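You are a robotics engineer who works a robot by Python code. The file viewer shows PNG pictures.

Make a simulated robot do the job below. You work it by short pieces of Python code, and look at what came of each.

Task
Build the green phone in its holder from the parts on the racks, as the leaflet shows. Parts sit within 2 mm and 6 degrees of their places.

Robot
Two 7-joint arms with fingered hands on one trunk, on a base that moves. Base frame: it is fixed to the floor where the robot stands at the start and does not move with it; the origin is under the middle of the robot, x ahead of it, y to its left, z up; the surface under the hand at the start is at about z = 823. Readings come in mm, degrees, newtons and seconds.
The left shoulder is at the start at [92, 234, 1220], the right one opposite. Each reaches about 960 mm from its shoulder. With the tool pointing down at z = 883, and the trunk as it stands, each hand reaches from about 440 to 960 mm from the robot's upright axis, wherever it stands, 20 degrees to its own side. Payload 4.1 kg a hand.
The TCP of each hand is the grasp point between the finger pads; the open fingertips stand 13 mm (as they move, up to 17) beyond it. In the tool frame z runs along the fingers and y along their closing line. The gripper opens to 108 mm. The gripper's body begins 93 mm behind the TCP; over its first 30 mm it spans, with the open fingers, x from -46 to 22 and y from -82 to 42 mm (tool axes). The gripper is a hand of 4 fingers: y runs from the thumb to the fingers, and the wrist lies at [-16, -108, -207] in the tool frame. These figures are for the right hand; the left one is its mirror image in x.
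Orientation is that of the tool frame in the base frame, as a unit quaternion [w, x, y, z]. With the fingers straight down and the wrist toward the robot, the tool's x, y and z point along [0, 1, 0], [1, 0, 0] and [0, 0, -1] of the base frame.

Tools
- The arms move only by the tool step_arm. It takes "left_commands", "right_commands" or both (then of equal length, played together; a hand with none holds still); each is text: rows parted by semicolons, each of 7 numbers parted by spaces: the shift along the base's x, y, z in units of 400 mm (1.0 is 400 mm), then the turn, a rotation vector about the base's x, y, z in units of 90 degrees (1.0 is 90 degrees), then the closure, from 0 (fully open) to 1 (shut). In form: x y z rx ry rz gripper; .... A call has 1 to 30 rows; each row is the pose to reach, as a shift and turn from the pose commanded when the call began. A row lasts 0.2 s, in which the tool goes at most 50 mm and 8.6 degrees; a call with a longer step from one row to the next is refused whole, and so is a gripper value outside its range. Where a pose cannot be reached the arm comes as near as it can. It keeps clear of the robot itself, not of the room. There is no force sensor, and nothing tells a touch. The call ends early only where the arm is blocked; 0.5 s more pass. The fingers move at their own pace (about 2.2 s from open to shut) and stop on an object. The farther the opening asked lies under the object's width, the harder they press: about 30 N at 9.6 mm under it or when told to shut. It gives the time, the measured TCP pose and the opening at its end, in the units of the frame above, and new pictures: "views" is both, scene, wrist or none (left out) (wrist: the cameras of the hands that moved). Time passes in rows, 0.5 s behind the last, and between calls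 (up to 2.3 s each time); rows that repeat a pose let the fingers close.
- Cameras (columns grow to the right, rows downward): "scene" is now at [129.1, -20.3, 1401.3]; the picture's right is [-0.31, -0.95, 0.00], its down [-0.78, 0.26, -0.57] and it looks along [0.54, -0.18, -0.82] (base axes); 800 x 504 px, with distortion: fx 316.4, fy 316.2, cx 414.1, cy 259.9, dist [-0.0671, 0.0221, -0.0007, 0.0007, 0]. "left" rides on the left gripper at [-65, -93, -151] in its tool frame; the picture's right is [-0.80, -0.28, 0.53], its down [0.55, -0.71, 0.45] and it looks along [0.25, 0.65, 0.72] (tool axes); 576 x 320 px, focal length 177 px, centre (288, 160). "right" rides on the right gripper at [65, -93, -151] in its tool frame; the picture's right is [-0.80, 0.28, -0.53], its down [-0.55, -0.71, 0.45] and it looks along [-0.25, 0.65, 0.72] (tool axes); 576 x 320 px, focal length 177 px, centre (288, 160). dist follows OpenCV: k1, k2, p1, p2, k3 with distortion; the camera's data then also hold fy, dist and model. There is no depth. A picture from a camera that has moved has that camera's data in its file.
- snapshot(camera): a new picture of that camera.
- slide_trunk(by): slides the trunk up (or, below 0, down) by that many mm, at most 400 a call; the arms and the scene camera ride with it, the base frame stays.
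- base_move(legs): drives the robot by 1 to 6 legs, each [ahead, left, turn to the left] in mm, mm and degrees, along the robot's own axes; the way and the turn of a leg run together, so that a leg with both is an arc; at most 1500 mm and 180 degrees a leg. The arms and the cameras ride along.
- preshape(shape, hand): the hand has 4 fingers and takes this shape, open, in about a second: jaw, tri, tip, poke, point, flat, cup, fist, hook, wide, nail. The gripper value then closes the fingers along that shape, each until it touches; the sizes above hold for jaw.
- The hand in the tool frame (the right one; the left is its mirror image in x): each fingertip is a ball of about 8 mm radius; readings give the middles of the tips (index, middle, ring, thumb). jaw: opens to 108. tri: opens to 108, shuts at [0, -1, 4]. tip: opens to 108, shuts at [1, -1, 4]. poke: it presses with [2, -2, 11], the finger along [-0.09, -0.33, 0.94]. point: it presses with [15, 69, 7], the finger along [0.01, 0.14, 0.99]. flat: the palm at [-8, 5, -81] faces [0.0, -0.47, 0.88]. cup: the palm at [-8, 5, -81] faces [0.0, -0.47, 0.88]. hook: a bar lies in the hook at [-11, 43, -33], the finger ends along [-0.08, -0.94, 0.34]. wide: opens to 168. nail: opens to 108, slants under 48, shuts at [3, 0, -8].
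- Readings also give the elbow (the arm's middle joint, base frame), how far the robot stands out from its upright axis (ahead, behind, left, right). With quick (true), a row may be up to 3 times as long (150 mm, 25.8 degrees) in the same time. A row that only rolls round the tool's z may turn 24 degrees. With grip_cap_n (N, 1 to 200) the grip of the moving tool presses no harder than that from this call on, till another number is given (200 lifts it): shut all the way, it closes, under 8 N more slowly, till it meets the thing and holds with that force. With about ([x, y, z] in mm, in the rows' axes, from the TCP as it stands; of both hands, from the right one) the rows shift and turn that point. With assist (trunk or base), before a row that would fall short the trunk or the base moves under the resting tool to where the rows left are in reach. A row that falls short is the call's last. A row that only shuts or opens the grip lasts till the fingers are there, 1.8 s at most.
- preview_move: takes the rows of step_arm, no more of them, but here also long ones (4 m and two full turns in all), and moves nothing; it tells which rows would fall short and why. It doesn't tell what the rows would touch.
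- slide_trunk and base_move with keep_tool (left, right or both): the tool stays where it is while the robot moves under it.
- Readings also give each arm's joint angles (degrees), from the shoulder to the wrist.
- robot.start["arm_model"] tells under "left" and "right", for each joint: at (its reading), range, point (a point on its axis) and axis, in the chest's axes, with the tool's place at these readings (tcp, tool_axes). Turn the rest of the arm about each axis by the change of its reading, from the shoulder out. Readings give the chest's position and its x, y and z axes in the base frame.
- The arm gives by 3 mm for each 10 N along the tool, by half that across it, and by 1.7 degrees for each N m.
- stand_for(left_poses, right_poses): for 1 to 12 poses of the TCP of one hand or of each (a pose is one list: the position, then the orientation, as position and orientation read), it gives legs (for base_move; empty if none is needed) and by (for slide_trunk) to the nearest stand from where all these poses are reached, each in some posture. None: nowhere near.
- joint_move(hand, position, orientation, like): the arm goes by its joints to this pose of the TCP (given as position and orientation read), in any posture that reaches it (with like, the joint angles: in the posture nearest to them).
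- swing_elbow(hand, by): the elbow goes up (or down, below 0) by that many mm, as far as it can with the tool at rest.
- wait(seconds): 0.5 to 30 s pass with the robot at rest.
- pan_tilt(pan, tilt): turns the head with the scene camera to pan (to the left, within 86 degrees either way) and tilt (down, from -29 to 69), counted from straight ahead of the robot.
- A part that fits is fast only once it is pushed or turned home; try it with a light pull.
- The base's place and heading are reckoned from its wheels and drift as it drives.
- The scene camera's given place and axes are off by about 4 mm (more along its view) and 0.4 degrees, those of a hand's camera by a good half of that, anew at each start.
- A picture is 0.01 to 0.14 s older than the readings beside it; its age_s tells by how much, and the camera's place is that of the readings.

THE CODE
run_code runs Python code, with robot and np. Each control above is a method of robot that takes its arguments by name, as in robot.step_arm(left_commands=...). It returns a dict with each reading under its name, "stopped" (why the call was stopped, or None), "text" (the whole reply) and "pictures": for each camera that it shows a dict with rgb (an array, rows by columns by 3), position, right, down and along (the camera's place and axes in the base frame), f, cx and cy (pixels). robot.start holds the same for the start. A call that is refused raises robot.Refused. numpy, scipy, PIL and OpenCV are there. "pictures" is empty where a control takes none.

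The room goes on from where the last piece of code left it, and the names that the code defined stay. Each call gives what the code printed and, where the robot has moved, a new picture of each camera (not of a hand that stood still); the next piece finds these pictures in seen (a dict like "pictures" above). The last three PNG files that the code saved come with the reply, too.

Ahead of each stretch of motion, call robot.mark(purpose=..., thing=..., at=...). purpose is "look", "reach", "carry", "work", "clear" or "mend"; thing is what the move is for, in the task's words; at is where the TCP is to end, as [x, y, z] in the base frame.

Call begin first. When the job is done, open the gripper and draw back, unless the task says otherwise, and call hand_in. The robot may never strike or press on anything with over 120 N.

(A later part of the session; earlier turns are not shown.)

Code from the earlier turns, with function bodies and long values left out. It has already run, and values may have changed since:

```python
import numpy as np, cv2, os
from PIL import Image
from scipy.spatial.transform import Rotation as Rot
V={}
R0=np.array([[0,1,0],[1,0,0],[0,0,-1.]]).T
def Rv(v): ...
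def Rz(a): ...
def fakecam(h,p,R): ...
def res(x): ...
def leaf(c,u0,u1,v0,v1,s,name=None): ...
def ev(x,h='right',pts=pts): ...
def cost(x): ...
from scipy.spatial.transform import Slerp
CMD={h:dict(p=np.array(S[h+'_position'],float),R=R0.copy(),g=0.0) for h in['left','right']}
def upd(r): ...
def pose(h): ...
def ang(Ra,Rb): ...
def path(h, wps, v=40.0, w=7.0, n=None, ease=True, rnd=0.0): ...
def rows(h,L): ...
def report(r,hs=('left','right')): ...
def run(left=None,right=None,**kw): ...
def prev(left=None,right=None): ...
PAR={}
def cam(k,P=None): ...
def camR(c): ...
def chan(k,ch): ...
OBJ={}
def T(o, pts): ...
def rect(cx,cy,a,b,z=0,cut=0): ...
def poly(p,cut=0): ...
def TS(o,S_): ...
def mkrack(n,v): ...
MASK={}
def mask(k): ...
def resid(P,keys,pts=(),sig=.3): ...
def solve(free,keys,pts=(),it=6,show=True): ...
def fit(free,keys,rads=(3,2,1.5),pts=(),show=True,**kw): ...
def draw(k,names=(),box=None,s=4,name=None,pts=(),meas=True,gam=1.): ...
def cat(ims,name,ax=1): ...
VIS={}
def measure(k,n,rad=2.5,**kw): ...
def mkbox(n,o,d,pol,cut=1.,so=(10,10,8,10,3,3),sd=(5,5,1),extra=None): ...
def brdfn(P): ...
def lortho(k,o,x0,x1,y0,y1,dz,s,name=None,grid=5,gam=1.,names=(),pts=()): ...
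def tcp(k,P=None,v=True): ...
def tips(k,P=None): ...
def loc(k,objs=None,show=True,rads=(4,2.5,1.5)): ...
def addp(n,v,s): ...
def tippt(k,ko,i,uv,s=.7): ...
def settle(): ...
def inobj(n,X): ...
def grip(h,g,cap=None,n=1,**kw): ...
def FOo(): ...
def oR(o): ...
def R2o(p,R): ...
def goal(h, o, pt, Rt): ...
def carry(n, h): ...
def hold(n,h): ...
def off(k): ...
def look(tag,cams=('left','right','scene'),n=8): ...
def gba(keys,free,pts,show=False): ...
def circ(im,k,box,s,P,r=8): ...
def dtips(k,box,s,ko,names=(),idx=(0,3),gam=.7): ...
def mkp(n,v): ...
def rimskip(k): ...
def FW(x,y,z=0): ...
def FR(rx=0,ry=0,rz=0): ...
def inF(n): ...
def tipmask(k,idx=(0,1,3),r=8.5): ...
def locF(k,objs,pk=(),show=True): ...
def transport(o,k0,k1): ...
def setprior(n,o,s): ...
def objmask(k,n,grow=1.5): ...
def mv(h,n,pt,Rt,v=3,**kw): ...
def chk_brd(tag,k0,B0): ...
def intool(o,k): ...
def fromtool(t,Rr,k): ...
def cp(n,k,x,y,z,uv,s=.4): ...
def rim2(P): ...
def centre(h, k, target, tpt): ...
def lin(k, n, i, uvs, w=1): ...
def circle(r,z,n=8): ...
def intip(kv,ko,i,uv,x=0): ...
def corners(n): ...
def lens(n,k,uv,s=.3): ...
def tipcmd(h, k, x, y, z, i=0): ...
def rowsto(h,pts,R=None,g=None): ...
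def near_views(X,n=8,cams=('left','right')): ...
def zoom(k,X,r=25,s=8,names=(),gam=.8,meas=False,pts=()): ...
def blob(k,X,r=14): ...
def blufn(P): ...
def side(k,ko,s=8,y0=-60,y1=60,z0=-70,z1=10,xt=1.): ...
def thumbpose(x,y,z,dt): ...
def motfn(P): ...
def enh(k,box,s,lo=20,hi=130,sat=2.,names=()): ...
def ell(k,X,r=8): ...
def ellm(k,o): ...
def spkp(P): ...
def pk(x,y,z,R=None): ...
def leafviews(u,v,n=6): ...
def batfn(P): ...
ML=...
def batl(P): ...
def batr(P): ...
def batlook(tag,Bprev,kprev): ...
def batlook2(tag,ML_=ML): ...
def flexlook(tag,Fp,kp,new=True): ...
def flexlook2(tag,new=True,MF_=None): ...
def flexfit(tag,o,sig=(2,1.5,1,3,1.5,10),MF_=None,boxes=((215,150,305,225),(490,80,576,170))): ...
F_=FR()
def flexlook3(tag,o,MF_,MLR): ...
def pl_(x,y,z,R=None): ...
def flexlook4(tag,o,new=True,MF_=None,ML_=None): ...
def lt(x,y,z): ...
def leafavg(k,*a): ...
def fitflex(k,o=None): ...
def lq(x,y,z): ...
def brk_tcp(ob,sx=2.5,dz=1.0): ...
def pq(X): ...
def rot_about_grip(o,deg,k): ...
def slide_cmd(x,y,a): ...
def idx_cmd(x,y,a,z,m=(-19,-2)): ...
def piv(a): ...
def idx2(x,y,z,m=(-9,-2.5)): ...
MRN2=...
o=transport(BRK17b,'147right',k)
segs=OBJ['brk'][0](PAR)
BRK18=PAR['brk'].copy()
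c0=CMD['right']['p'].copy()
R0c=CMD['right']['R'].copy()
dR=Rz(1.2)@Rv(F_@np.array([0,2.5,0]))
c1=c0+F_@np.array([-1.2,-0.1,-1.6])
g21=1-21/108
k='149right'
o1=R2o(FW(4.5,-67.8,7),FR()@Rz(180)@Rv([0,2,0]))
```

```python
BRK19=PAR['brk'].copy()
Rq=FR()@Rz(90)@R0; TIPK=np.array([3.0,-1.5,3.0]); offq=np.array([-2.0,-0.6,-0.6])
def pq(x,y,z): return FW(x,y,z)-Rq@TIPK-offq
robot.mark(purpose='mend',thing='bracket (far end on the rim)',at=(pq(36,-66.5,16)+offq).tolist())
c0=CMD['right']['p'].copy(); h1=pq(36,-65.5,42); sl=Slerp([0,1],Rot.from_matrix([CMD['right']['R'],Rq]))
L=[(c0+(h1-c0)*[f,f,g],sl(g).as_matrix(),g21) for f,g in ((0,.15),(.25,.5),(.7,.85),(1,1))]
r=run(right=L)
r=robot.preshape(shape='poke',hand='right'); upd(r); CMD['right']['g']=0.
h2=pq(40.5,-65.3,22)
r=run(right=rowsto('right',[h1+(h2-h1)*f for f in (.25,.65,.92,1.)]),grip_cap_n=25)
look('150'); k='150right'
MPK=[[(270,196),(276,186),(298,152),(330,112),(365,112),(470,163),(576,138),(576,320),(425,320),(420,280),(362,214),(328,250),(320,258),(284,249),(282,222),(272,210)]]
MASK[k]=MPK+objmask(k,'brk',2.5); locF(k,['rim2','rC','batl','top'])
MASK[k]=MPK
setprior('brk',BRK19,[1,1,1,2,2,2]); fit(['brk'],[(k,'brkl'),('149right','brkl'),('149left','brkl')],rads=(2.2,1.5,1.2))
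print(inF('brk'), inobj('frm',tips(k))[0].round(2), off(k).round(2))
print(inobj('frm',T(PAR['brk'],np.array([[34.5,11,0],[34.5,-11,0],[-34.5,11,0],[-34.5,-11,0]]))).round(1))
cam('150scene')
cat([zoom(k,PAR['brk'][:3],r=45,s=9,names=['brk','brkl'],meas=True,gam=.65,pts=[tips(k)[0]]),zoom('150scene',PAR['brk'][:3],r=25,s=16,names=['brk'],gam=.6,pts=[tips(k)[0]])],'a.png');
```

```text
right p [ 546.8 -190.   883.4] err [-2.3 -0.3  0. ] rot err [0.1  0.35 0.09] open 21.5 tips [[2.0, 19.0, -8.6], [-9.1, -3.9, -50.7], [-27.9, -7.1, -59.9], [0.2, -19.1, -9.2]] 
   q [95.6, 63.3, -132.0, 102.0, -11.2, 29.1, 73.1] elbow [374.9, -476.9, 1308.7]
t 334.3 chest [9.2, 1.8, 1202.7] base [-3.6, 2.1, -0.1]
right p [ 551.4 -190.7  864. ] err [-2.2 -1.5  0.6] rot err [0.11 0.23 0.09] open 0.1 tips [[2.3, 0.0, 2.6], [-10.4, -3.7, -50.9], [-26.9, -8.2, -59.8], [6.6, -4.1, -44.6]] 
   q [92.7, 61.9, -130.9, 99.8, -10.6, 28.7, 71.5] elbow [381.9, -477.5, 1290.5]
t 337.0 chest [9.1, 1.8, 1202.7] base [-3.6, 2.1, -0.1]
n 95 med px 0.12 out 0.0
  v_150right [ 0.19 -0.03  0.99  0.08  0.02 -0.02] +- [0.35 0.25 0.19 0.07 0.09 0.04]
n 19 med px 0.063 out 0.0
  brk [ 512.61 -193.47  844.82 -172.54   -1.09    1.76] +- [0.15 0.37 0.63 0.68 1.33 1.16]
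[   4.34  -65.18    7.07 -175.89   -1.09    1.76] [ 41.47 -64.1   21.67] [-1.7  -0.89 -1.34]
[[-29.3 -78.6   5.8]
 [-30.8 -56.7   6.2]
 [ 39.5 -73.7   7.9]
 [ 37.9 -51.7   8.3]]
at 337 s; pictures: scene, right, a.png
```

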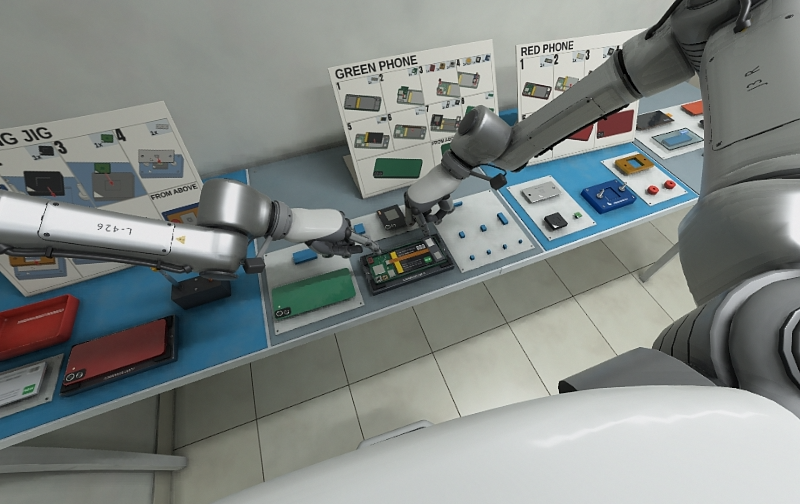

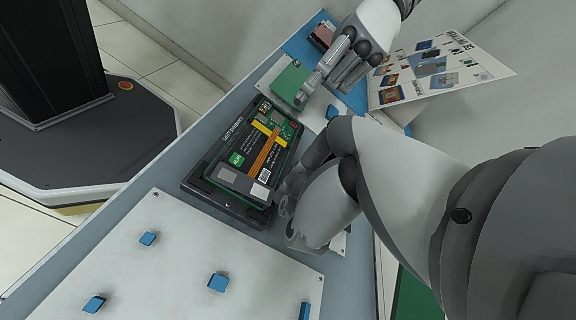

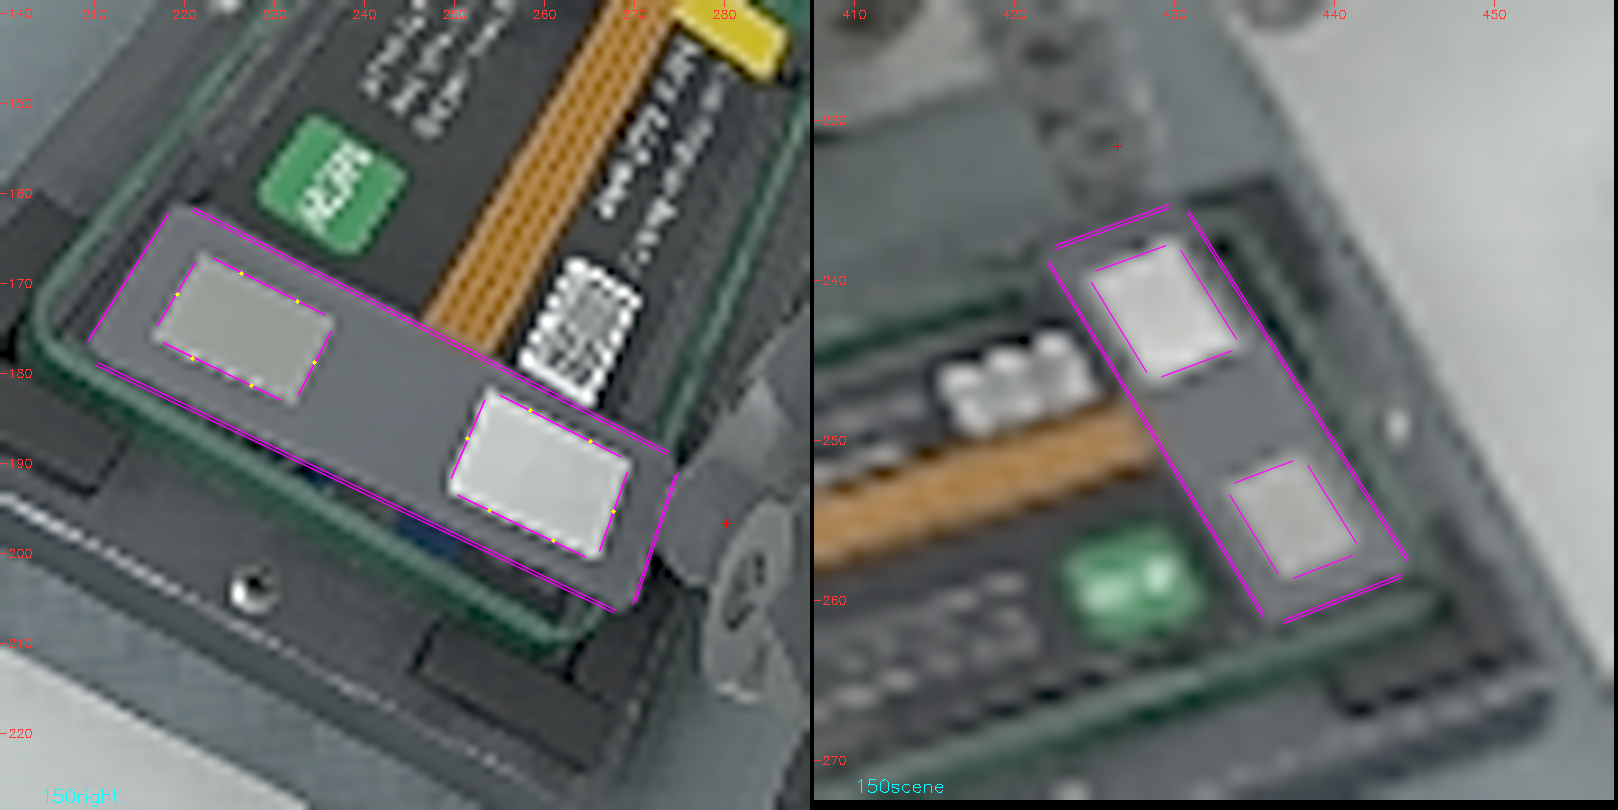

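```python
c150=V['150right']['cmd'].copy(); tp150=np.array([41.47,-64.1,21.67])
def pq(x,y,z): return c150+F_@(np.array([x,y,z])-tp150)
r=run(right=rowsto('right',[pq(*v) for v in [(37,-63.6,21.3),(33.3,-63.2,19.5),(33,-63.2,16.8),(33,-63.2,15.2),(32.8,-66,15.2),(32.4,-69.3,15.2),(30,-69.7,15.0),(27.3,-69.7,14.3)]]))
look('151'); k='151right'
PAR['brk']=R2o(FW(0,-68.0,6.5),FR()@Rz(180))
MASK[k]=MPK+objmask(k,'brk',3.5); locF(k,['rim2','rC','batl','top'],show=False)
MASK[k]=MPK
a=zoom(k,PAR['brk'][:3],r=45,s=9,names=['brk'],gam=.65,pts=[tips(k)[0]])
setprior('brk',PAR['brk'],[3,2,1,3,1.5,1.5]); fit(['brk'],[(k,'brkl')],rads=(4,2.2,1.5,1.2))
print(inF('brk'), inobj('frm',tips(k))[0].round(2), off(k).round(2))
print(inobj('frm',T(PAR['brk'],np.array([[34.5,11,0],[34.5,-11,0],[-34.5,11,0],[-34.5,-11,0]]))).round(1))
cat([a,zoom(k,PAR['brk'][:3],r=45,s=9,gam=.65)],'a.png');
```

```text
right p [ 538.6 -196.4  858.7] err [-1.2 -0.8  2.7] rot err [ 0.23  0.12 -0.02] open 0.1 tips [[2.2, 0.8, 2.9], [-10.4, -3.7, -50.9], [-26.9, -8.2, -59.8], [6.6, -4.1, -44.6]] 
   q [91.9, 63.4, -131.0, 101.9, -11.5, 27.3, 71.0] elbow [373.3, -485.6, 1289.6]
t 339.1 chest [8.8, 2.0, 1202.7] base [-3.6, 2.1, -0.1]
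n 9 med px 0.042 out 0.0
  brk [ 509.97 -195.6   844.46 -175.38   -0.35    0.07] +- [0.2  0.51 0.85 0.91 1.28 1.41]
[   1.59  -67.15    6.7  -178.72   -0.35    0.07] [ 28.63 -68.34  16.89] [-0.5  -0.26  1.54]
[[-32.7 -78.9   6.6]
 [-33.1 -56.9   6.7]
 [ 36.3 -77.4   6.7]
 [ 35.8 -55.4   6.8]]
at 339 s; pictures: scene, right, a.png
```

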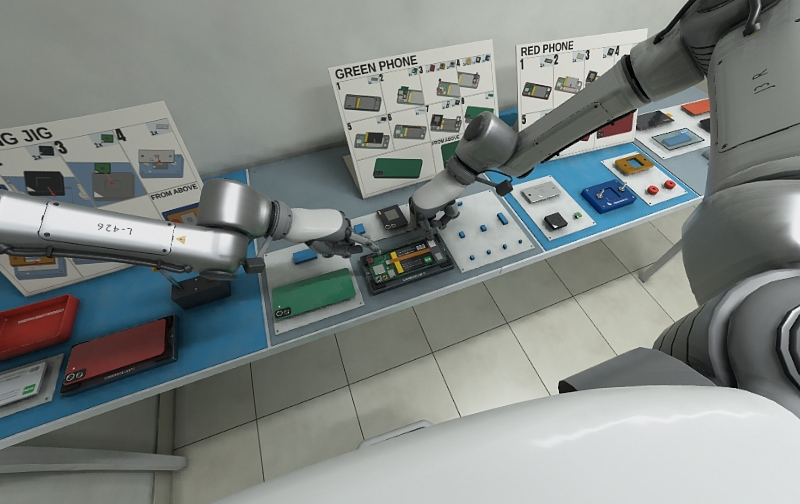

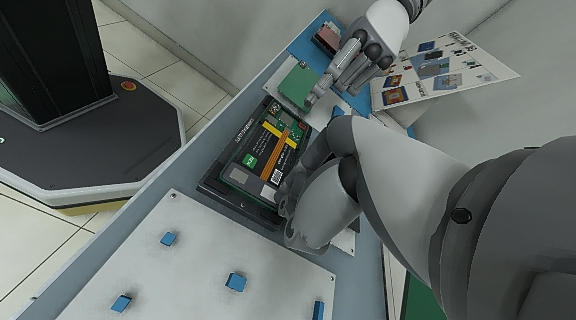

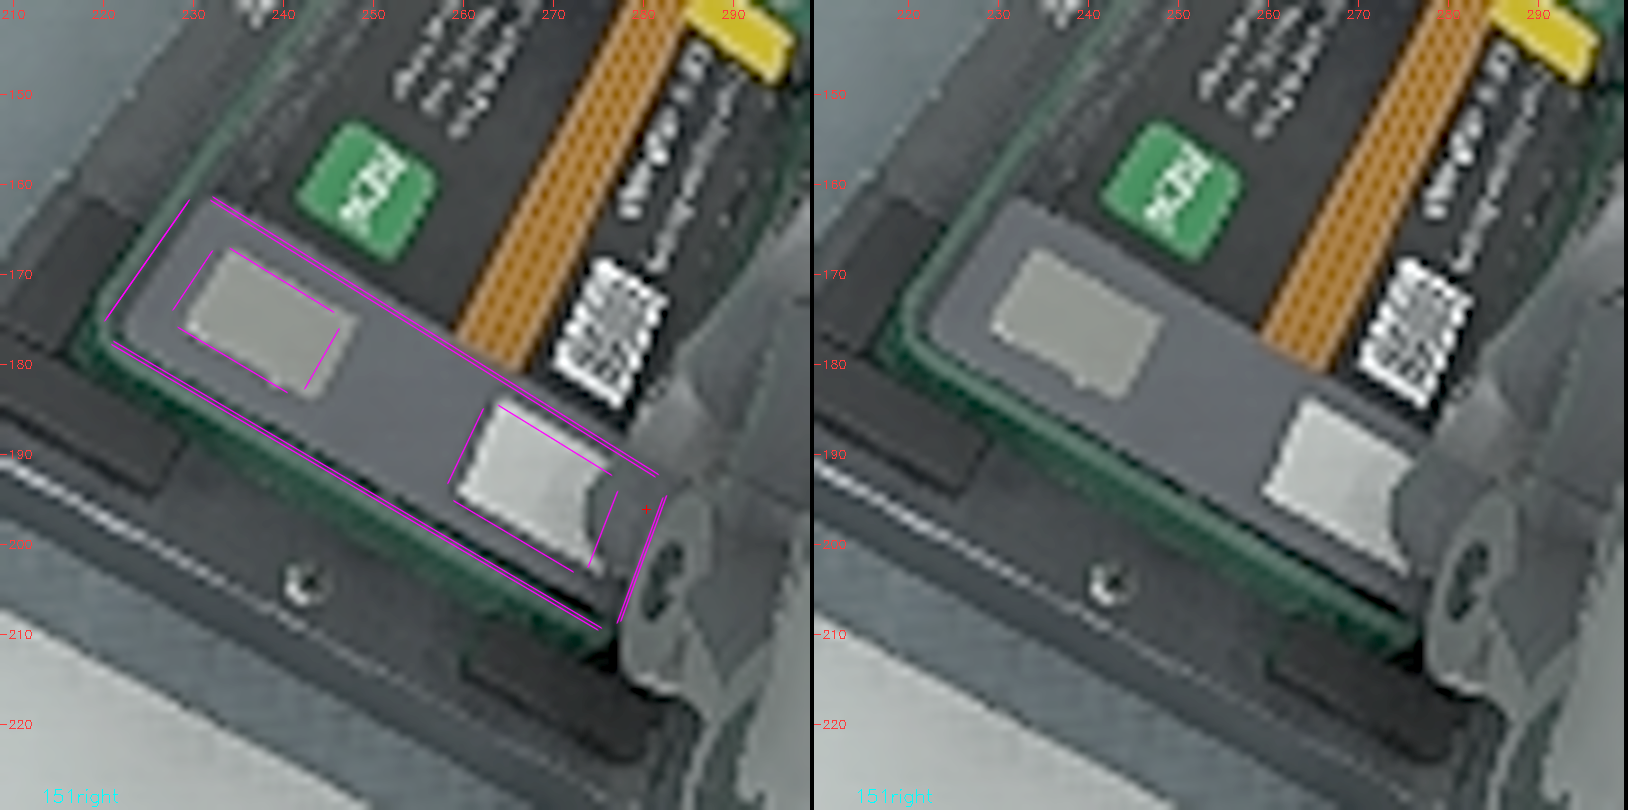

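```python
b151=PAR['brk'].copy()
r=run(right=rowsto('right',[pq(*v) for v in [(26.6,-70.9,14.3),(25.3,-71.3,14.2),(24,-71.3,13.8)]]))
look('152'); k='152right'
MASK[k]=MPK+objmask(k,'brk',3.5); locF(k,['rim2','rC','batl','top'],show=False)
MASK[k]=MPK
a=zoom(k,PAR['brk'][:3],r=45,s=9,names=['brk'],gam=.65,pts=[tips(k)[0]])
setprior('brk',PAR['brk'],[3,2,1,3,1.5,1.5]); fit(['brk'],[(k,'brkl')],rads=(3,2.2,1.5,1.2))
print(inF('brk'), inobj('frm',tips(k))[0].round(2), off(k).round(2))
print(inobj('frm',T(PAR['brk'],np.array([[34.5,11,0],[34.5,-11,0],[-34.5,11,0],[-34.5,-11,0]]))).round(1))
cat([a,zoom(k,PAR['brk'][:3],r=45,s=9,gam=.65)],'a.png');
```

```text
right p [ 534.2 -197.3  857.9] err [-2.4  0.1  2.4] rot err [ 0.23  0.12 -0.02] open 0.1 tips [[2.3, -2.4, 1.3], [-10.4, -3.7, -50.9], [-26.9, -8.2, -59.8], [6.6, -4.1, -44.6]] 
   q [91.8, 63.8, -131.2, 102.6, -11.9, 26.8, 70.9] elbow [370.6, -484.6, 1292.6]
t 340.2 chest [8.9, 2.0, 1202.7] base [-3.6, 2.1, -0.1]
n 7 med px 0.02 out 0.0
  brk [ 509.17 -196.06  844.44 -175.14   -0.38    0.09] +- [0.22 0.85 0.86 2.   1.35 1.41]
[   0.76  -67.56    6.69 -178.48   -0.38    0.09] [ 24.1  -72.53  17.47] [-1.67  0.29  1.03]
[[-33.4 -79.5   6.6]
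 [-34.  -57.5   6.7]
 [ 35.5 -77.6   6.7]
 [ 35.  -55.7   6.8]]
at 340 s; pictures: scene, right, a.png
```

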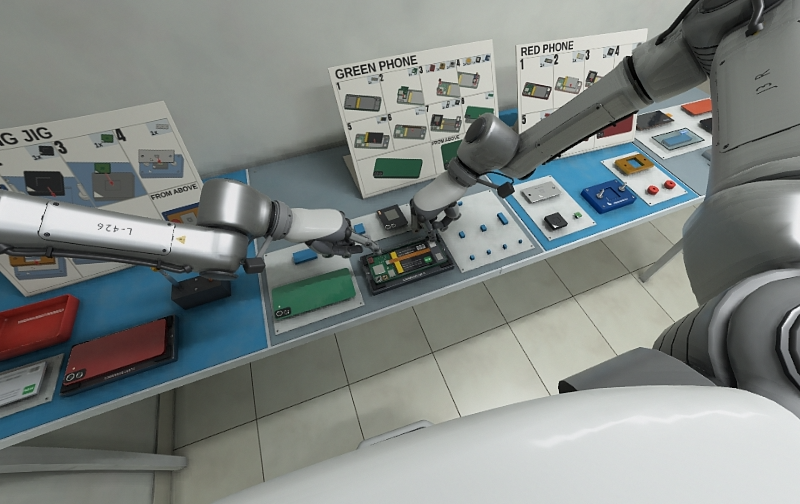

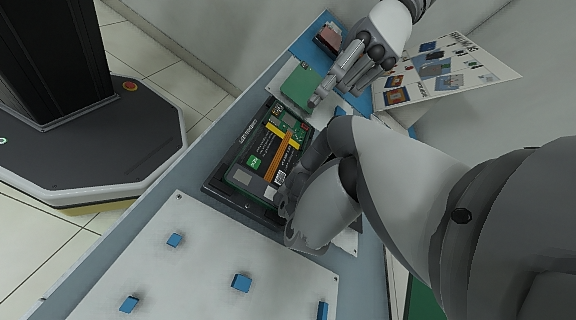

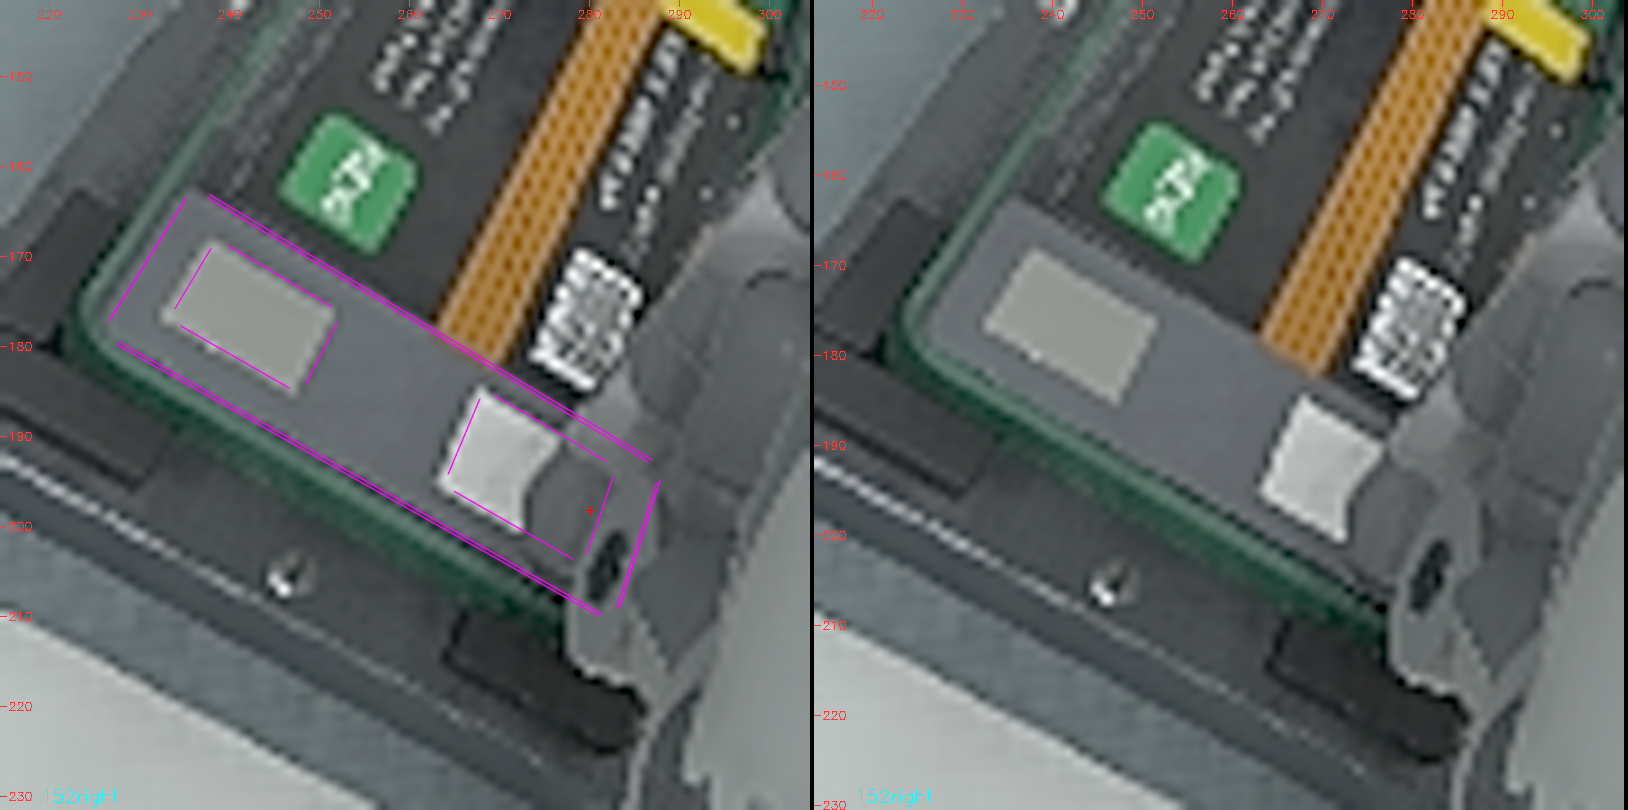

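```python
kl='152left'
MASK[kl]=MASK['109left']+objmask(kl,'brk',3.5)+[[(230,60),(290,60),(290,120),(270,130),(230,110)]]
locF(kl,['rim2','batl','back','rA'])
cat([zoom(kl,PAR['brk'][:3],r=25,s=16,names=['brk'],gam=.65),zoom(kl,PAR['brk'][:3],r=25,s=16,gam=.65)],'a.png')
cam('152scene');cat([zoom('152scene',PAR['brk'][:3],r=25,s=16,names=['brk','rim2'],gam=.65),zoom('152scene',PAR['brk'][:3],r=25,s=16,gam=.65)],'b.png');
```

```text
n 104 med px 0.122 out 0.0
  v_152left [-1.    0.84  0.19 -0.06  0.01  0.08] +- [0.25 0.26 0.23 0.07 0.06 0.05]
at 340 s; pictures: a.png, b.png
```

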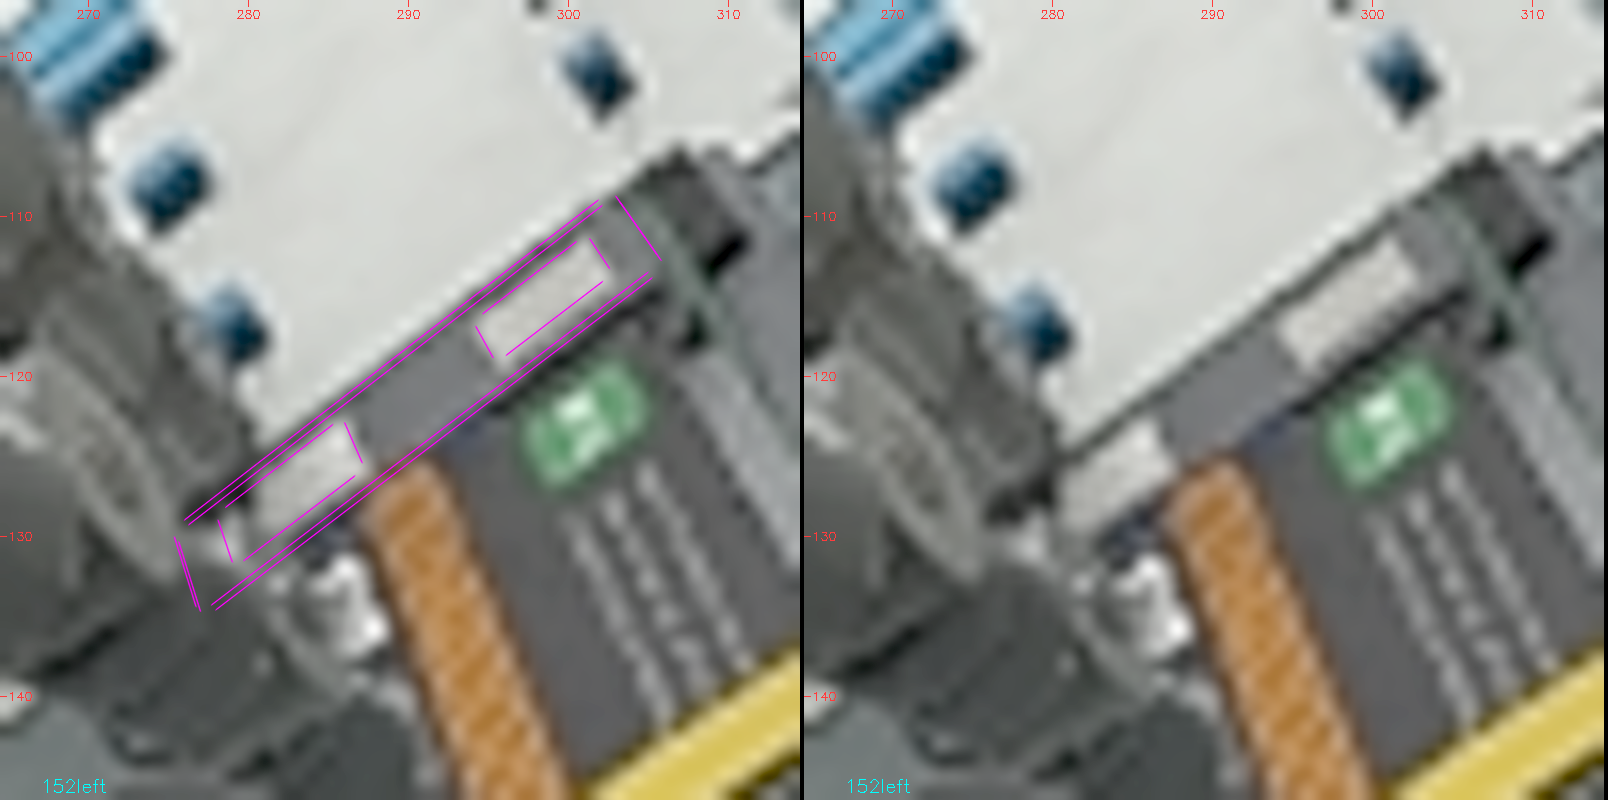

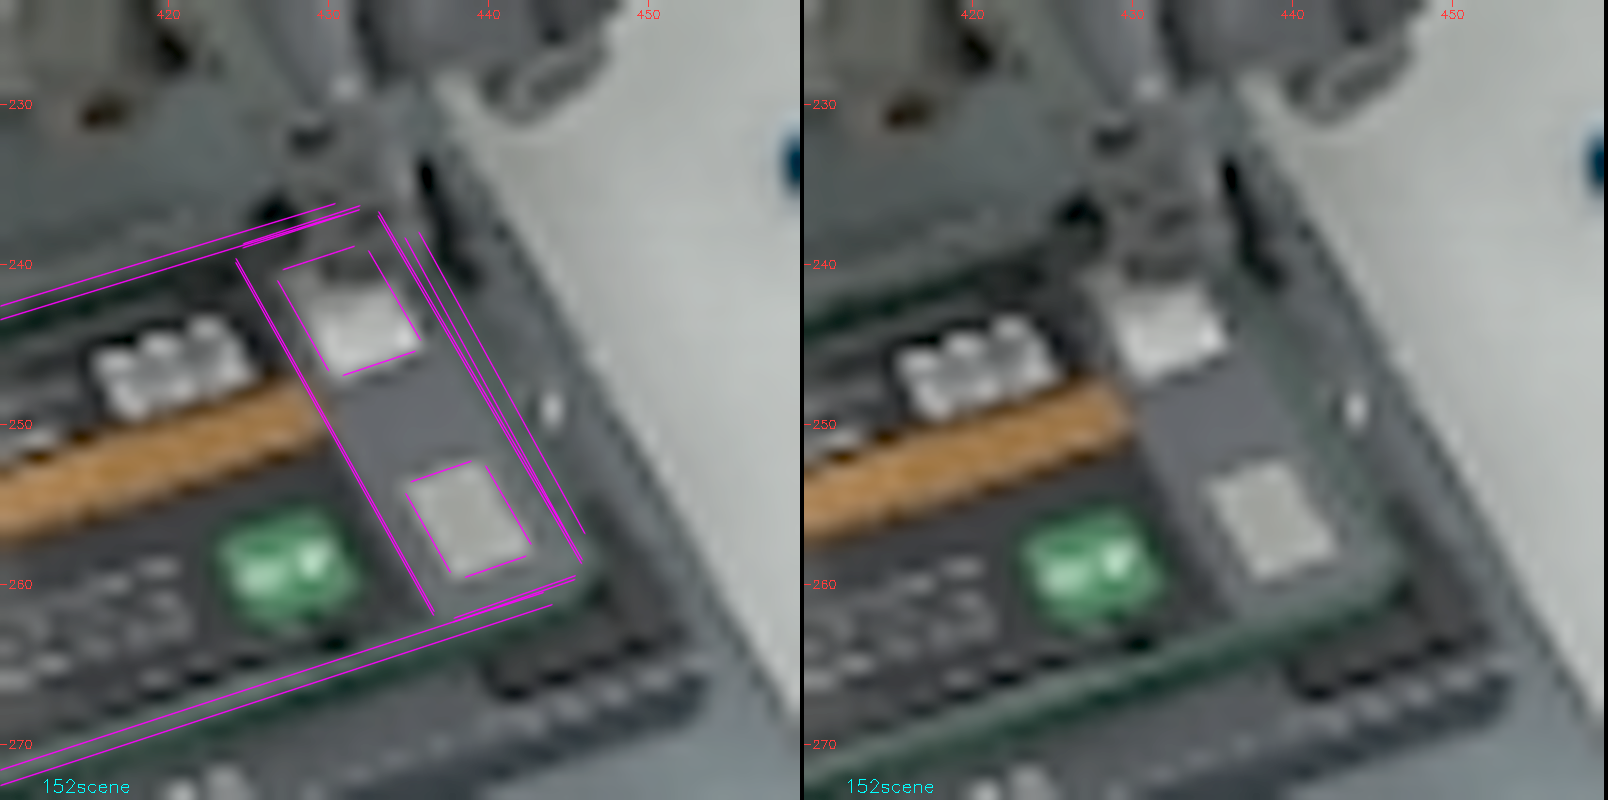

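```python
MASK[kl]=[[(0,90),(150,140),(215,108),(250,110),(265,100),(279,118),(281,130),(288,135),(295,150),(280,182),(283,205),(245,258),(130,320),(0,320)]]
setprior('brk',PAR['brk'],[3,2,1.5,3,1.5,3]); fit(['brk'],[(k,'brkl'),(kl,'brkl')],rads=(2,1.5,1.2)); print(inF('brk'))
robot.mark(purpose='work',thing='bracket (press home)',at=(pq(-22,-68,10)+offq).tolist())
r=run(right=rowsto('right',[pq(*v) for v in [(24,-71.2,12),(24,-71.0,9.8),(24,-71.0,9.8)]]))
look('153',('right',)); k='153right'
MASK[k]=MPK+objmask(k,'brk',3.5); locF(k,['rim2','rC','batl','top'],show=False); MASK[k]=MPK
setprior('brk',PAR['brk'],[3,2,.5,3,.5,.5]); fit(['brk'],[(k,'brkl')],rads=(2.2,1.5,1.2))
print(inF('brk'), inobj('frm',tips(k))[0].round(2), off(k).round(2))
cat([zoom(k,PAR['brk'][:3],r=45,s=9,names=['brk'],gam=.65,pts=[tips(k)[0]]),zoom(k,PAR['brk'][:3],r=45,s=9,gam=.65)],'a.png');
```

```text
n 12 med px 0.063 out 0.0
  brk [ 509.24 -195.78  843.94 -175.44   -0.12    0.58] +- [0.19 0.74 0.67 2.   1.29 1.8 ]
[   0.85  -67.29    6.19 -178.79   -0.12    0.58]
right p [ 534.  -197.   856.7] err [-2.6  0.1  5.2] rot err [ 0.22  0.46 -0.02] open 0.1 tips [[2.7, -3.5, 1.9], [-10.4, -3.7, -50.9], [-26.9, -8.2, -59.8], [6.6, -4.1, -44.6]] 
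   q [91.6, 63.5, -131.0, 102.2, -11.7, 27.1, 70.9] elbow [373.5, -481.7, 1291.3]
t 341.3 chest [8.7, 3.0, 1203.1] base [-3.6, 2.1, -0.1]
n 8 med px 0.047 out 0.0
  brk [ 508.46 -196.42  843.89 -176.36   -0.16    0.55] +- [0.19 0.34 0.48 0.67 0.49 0.5 ]
[   0.03  -67.88    6.14 -179.71   -0.16    0.55] [ 23.27 -72.6   16.17] [-2.14  0.99  4.33]
at 341 s; pictures: scene, a.png
```

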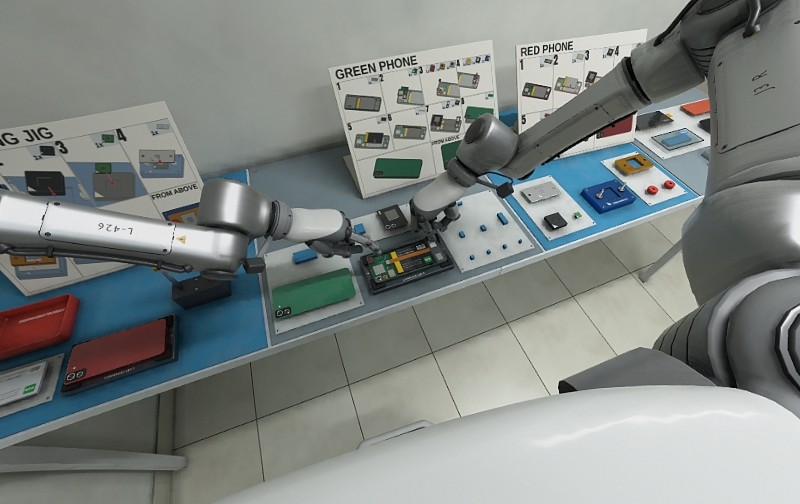

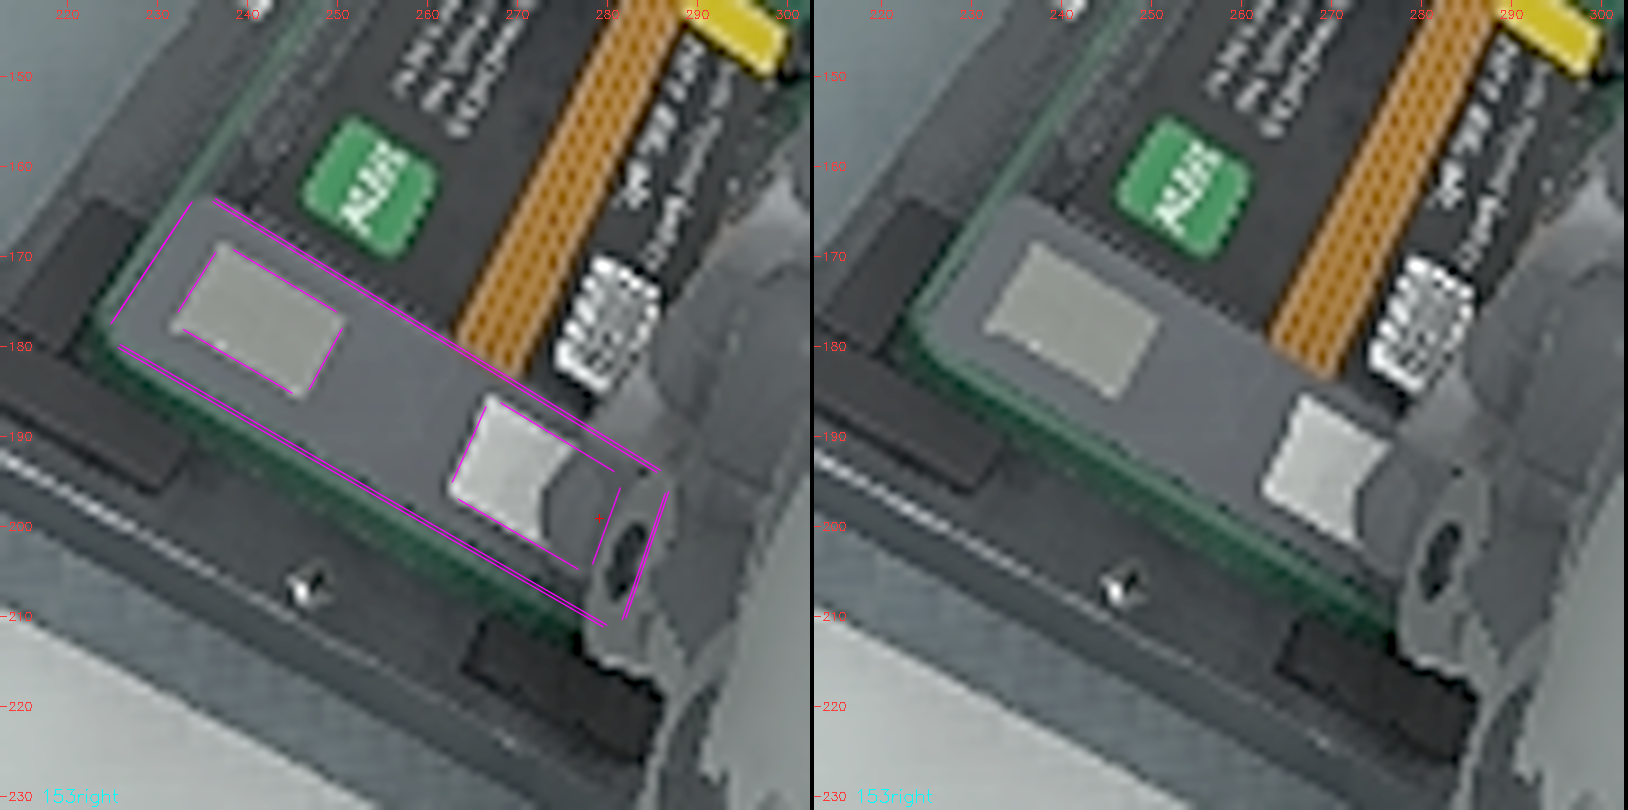

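```python
r=run(right=rowsto('right',[pq(*v) for v in [(24,-71,12),(24,-71,14.2),(23,-70.6,18),(12,-69,23),(-8,-67,23),(-19,-66.3,20),(-20.5,-66.3,16),(-20.5,-66.3,12.5),(-20.5,-66.3,9.6),(-20.5,-66.3,9.6)]]))
look('154',('right',)); k='154right'
MASK[k]=MPK+objmask(k,'brk',3.5); locF(k,['rim2','rC','batl','top'],show=False); print(inobj('frm',tips(k))[0].round(2), off(k).round(2))
TOP0=PAR['top'].copy()
Rtop=Rz(TOP0[3])@R0; offl=np.array([-1.8,0.4,0.6])
gtop=TOP0[:3]+[0,0,0.6]-Rtop@np.array([2,0,2.7]); print(gtop)
robot.mark(purpose='reach',thing='top cover',at=gtop.tolist())
Lr=rowsto('right',[pq(*v) for v in [(-20.5,-66.3,12),(-20.5,-66.3,14.5),(-20.5,-67,20),(-19,-78,33),(-17,-110,43),(-15,-150,46),(-14,-180,46),(-14,-190,46)]])
gs=CMD['left']['g']; g81=1-81/108
hov=gtop-offl+[0,0,17]
Ll=path('left',[(hov+[-14,14,16],Slerp([0,1],Rot.from_matrix([CMD['left']['R'],Rtop]))(.9).as_matrix(),g81),(hov,Rtop,g81,10)],v=25,w=7.5,rnd=.8)
Ll=[(CMD['left']['p'],CMD['left']['R'],0.)]*2+Ll
Lr=Lr+[Lr[-1]]*(len(Ll)-len(Lr))
print(len(Ll)); pv=prev(left=Ll,right=Lr)
```

```text
right p [ 491.  -194.3  856.6] err [-0.9  0.7  5.3] rot err [0.34 0.24 0.09] open 0.1 tips [[2.5, -1.8, 3.2], [-10.4, -3.7, -50.9], [-26.9, -8.2, -59.8], [6.0, -3.1, -43.6]] 
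   q [92.0, 66.8, -132.7, 110.5, -15.0, 21.3, 71.9] elbow [359.4, -498.5, 1294.3]
t 343.4 chest [8.8, 3.4, 1203.3] base [-3.6, 2.2, -0.1]
[-20.54 -65.7   14.69] [-1.68  1.5   4.36]
[ 640.67079282 -135.78388983  837.15747516]
18
every row is in reach
left fingertips at the last pose, as now bent (base frame): [[709.0, -144.0, 855.0], [631.0, -128.0, 916.0], [626.0, -111.0, 923.0], [675.0, -143.0, 884.0]]
right fingertips at the last pose, as now bent (base frame): [[501.0, -321.0, 885.0], [514.0, -323.0, 939.0], [531.0, -326.0, 948.0], [498.0, -322.0, 932.0]]
at 343 s; pictures: scene, right
```

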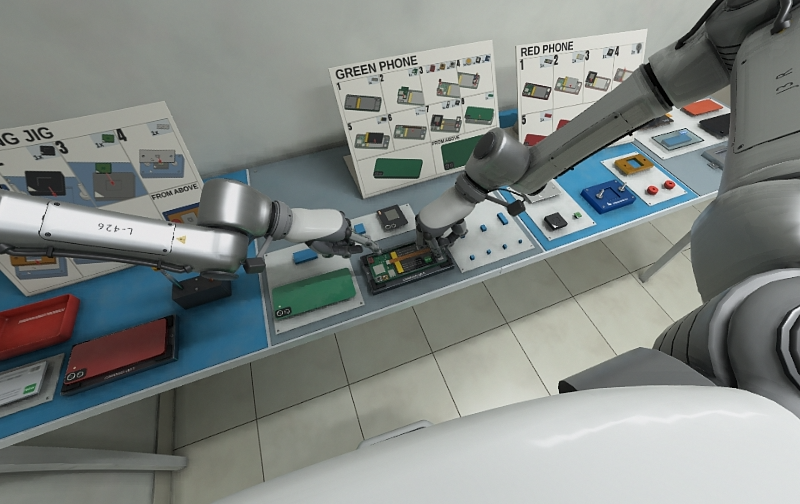

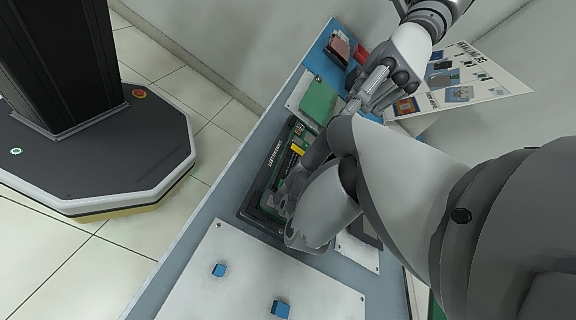

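```python
r=robot.preshape(shape='tri',hand='left'); upd(r); CMD['left']['g']=0.
r=run(left=Ll,right=Lr)
look('155'); k='155left'; MASK[k]=ML
draw(k,['top','rB','rim2'],s=2,name='a.png',meas=False,pts=list(tips(k)));
draw('155right',['brk','rim2'],(230,60,350,170),8,name='b.png',meas=False,gam=.7);
```

```text
left p [ 640.6 -135.3  853.9] err [-1.9  0.9  0.3] rot err [-0.17  0.15  0.01] open 81.8 tips [[-9.6, 48.1, 3.9], [10.1, 47.8, 4.0], [27.6, -7.7, -60.0], [5.1, -48.7, 3.3]] 
   q [70.1, 10.4, -80.6, 87.5, 32.1, -88.8, 100.1] elbow [447.7, 198.2, 1078.0]
right p [ 503.5 -320.4  887.1] err [-2.1 -2.3 -0.6] rot err [ 0.11  0.23 -0.02] open 0.1 tips [[3.4, 0.8, 3.7], [-10.4, -3.7, -50.9], [-26.9, -8.2, -59.8], [6.2, -2.8, -44.2]] 
   q [86.9, 81.2, -124.8, 100.9, -24.8, 41.2, 71.6] elbow [283.3, -558.9, 1295.5]
t 349.1 chest [10.5, 0.7, 1206.5] base [-3.6, 2.1, -0.1]
at 349 s; pictures: scene, right, left, a.png, b.png
```

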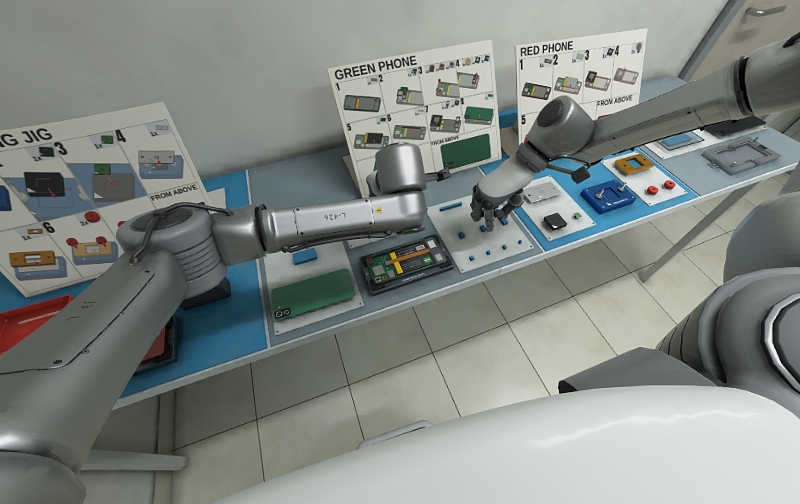

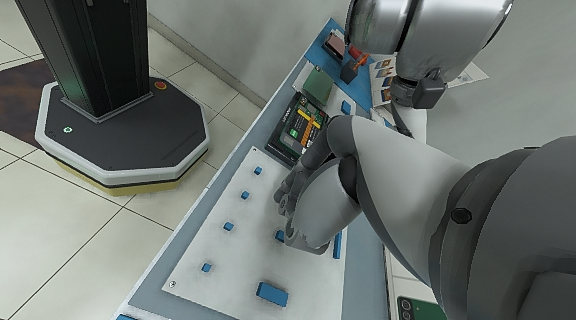

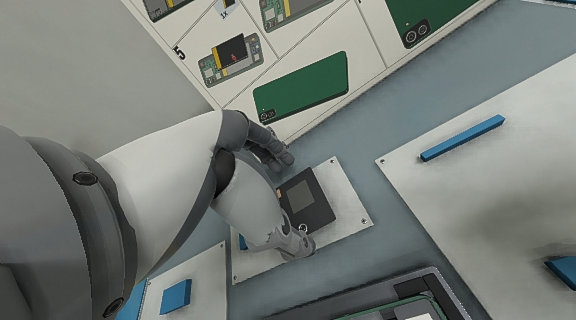

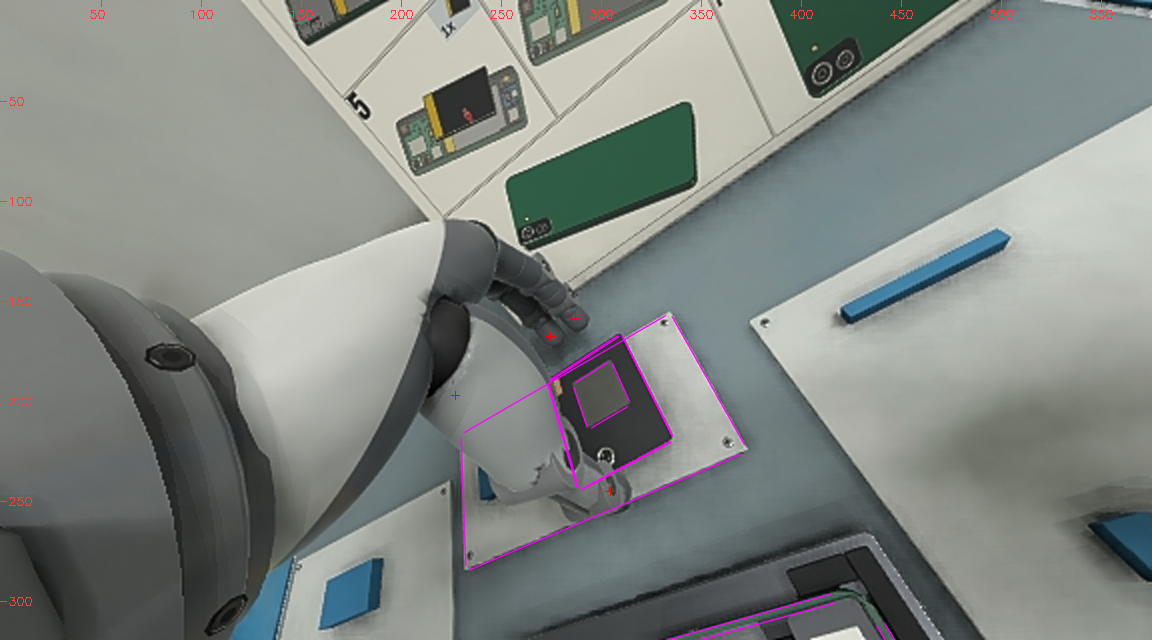

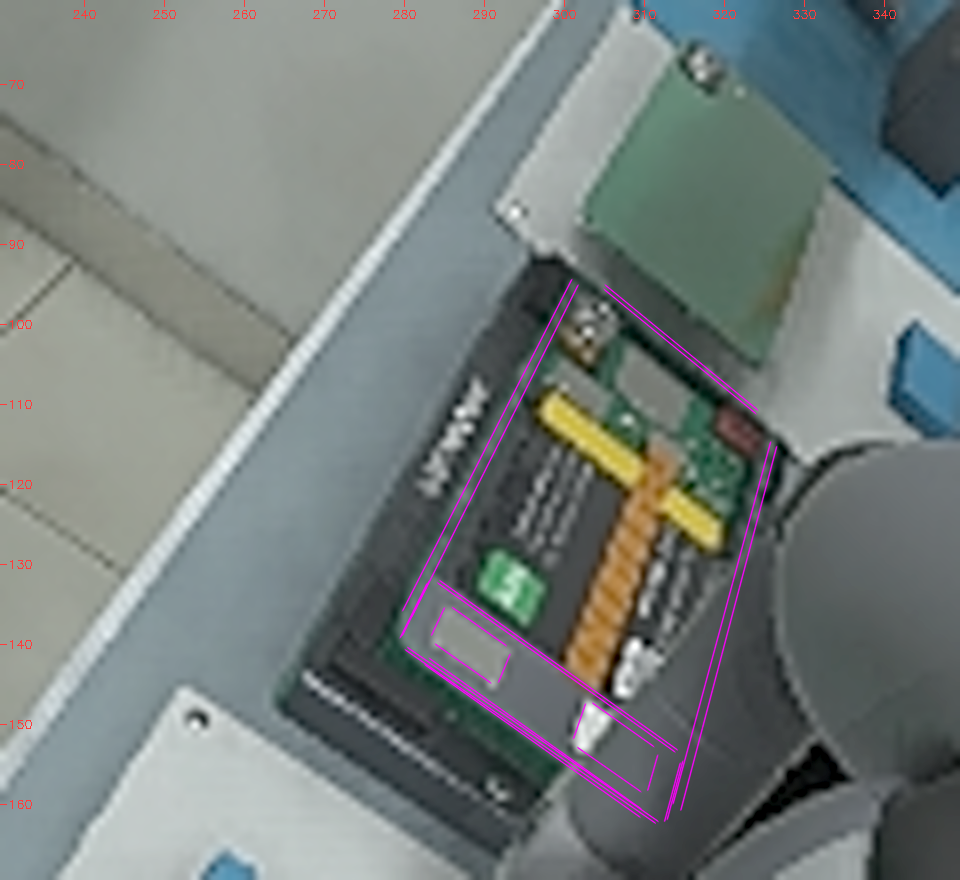

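```python
k='155left'
ML3=[[(0,120),(95,152),(215,108),(250,110),(275,125),(292,148),(297,162),(292,170),(281,175),(277,192),(285,210),(293,228),(305,229),(317,242),(316,258),(285,263),(245,250),(215,215),(150,280),(130,320),(0,320)]]
MASK[k]=ML3; loc(k,['rB','rC','rA','top'])
print(inobj('top',tips(k)).round(2), off(k).round(2))
c0=CMD['left']['p'].copy(); c1=centre('left',k,TOP0[:3]+[0,0,-0.2],[2,-0.3,3.3]); print(c1-c0)
r=run(left=[(c0+(c1-c0)*np.array([min(1,f*1.6),min(1,f*1.6),f]),Rtop,1-78/108) for f in (.3,.65,.9,1.)])
look('156',('left',)); k='156left'; MASK[k]=ML3; loc(k,['rB','rC','rA','top'])
print(inobj('top',tips(k)).round(2), off(k).round(2), tips(k)[:,2].round(1))
Image.fromarray(zoom(k,PAR['top'][:3],r=60,s=7,names=['top'],pts=list(tips(k)),gam=.7)).save('a.png')
```

```text
n 150 med px 0.062 out 0.0
  v_155left [ 0.26  1.04  0.61 -0.01 -0.05  0.06] +- [0.25 0.24 0.17 0.07 0.06 0.03]
[[ 49.32 -11.38  16.54]
 [ 49.04   8.32  16.31]
 [ -6.12  26.3   80.48]
 [-47.46   3.43  17.54]] [-0.64  0.8   0.92]
[ -0.85847382  -0.34632638 -17.51369731]
left p [ 639.4 -138.1  838.1] err [-2.2 -1.6  2.1] rot err [-0.17  0.15 -0.15] open 79.0 tips [[-8.8, 46.8, 3.6], [10.1, 46.5, 3.8], [27.6, -7.7, -60.0], [5.0, -45.7, 3.0]] 
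   q [69.2, 9.9, -82.4, 86.1, 31.2, -86.9, 101.0] elbow [441.2, 198.1, 1073.2]
t 350.2 chest [9.4, 0.6, 1207.6] base [-3.6, 2.1, -0.1]
n 138 med px 0.038 out 0.01
  v_156left [ 0.19 -0.3   0.97 -0.11 -0.03  0.15] +- [0.27 0.21 0.16 0.07 0.08 0.02]
[[ 45.97 -11.24  -0.7 ]
 [ 45.69   7.66  -1.03]
 [ -8.29  25.66  62.82]
 [-46.51   2.68   0.1 ]] [-1.71  0.29  0.79] [833.2 832.9 896.7 833.9]
at 350 s; pictures: scene, left, a.png
```

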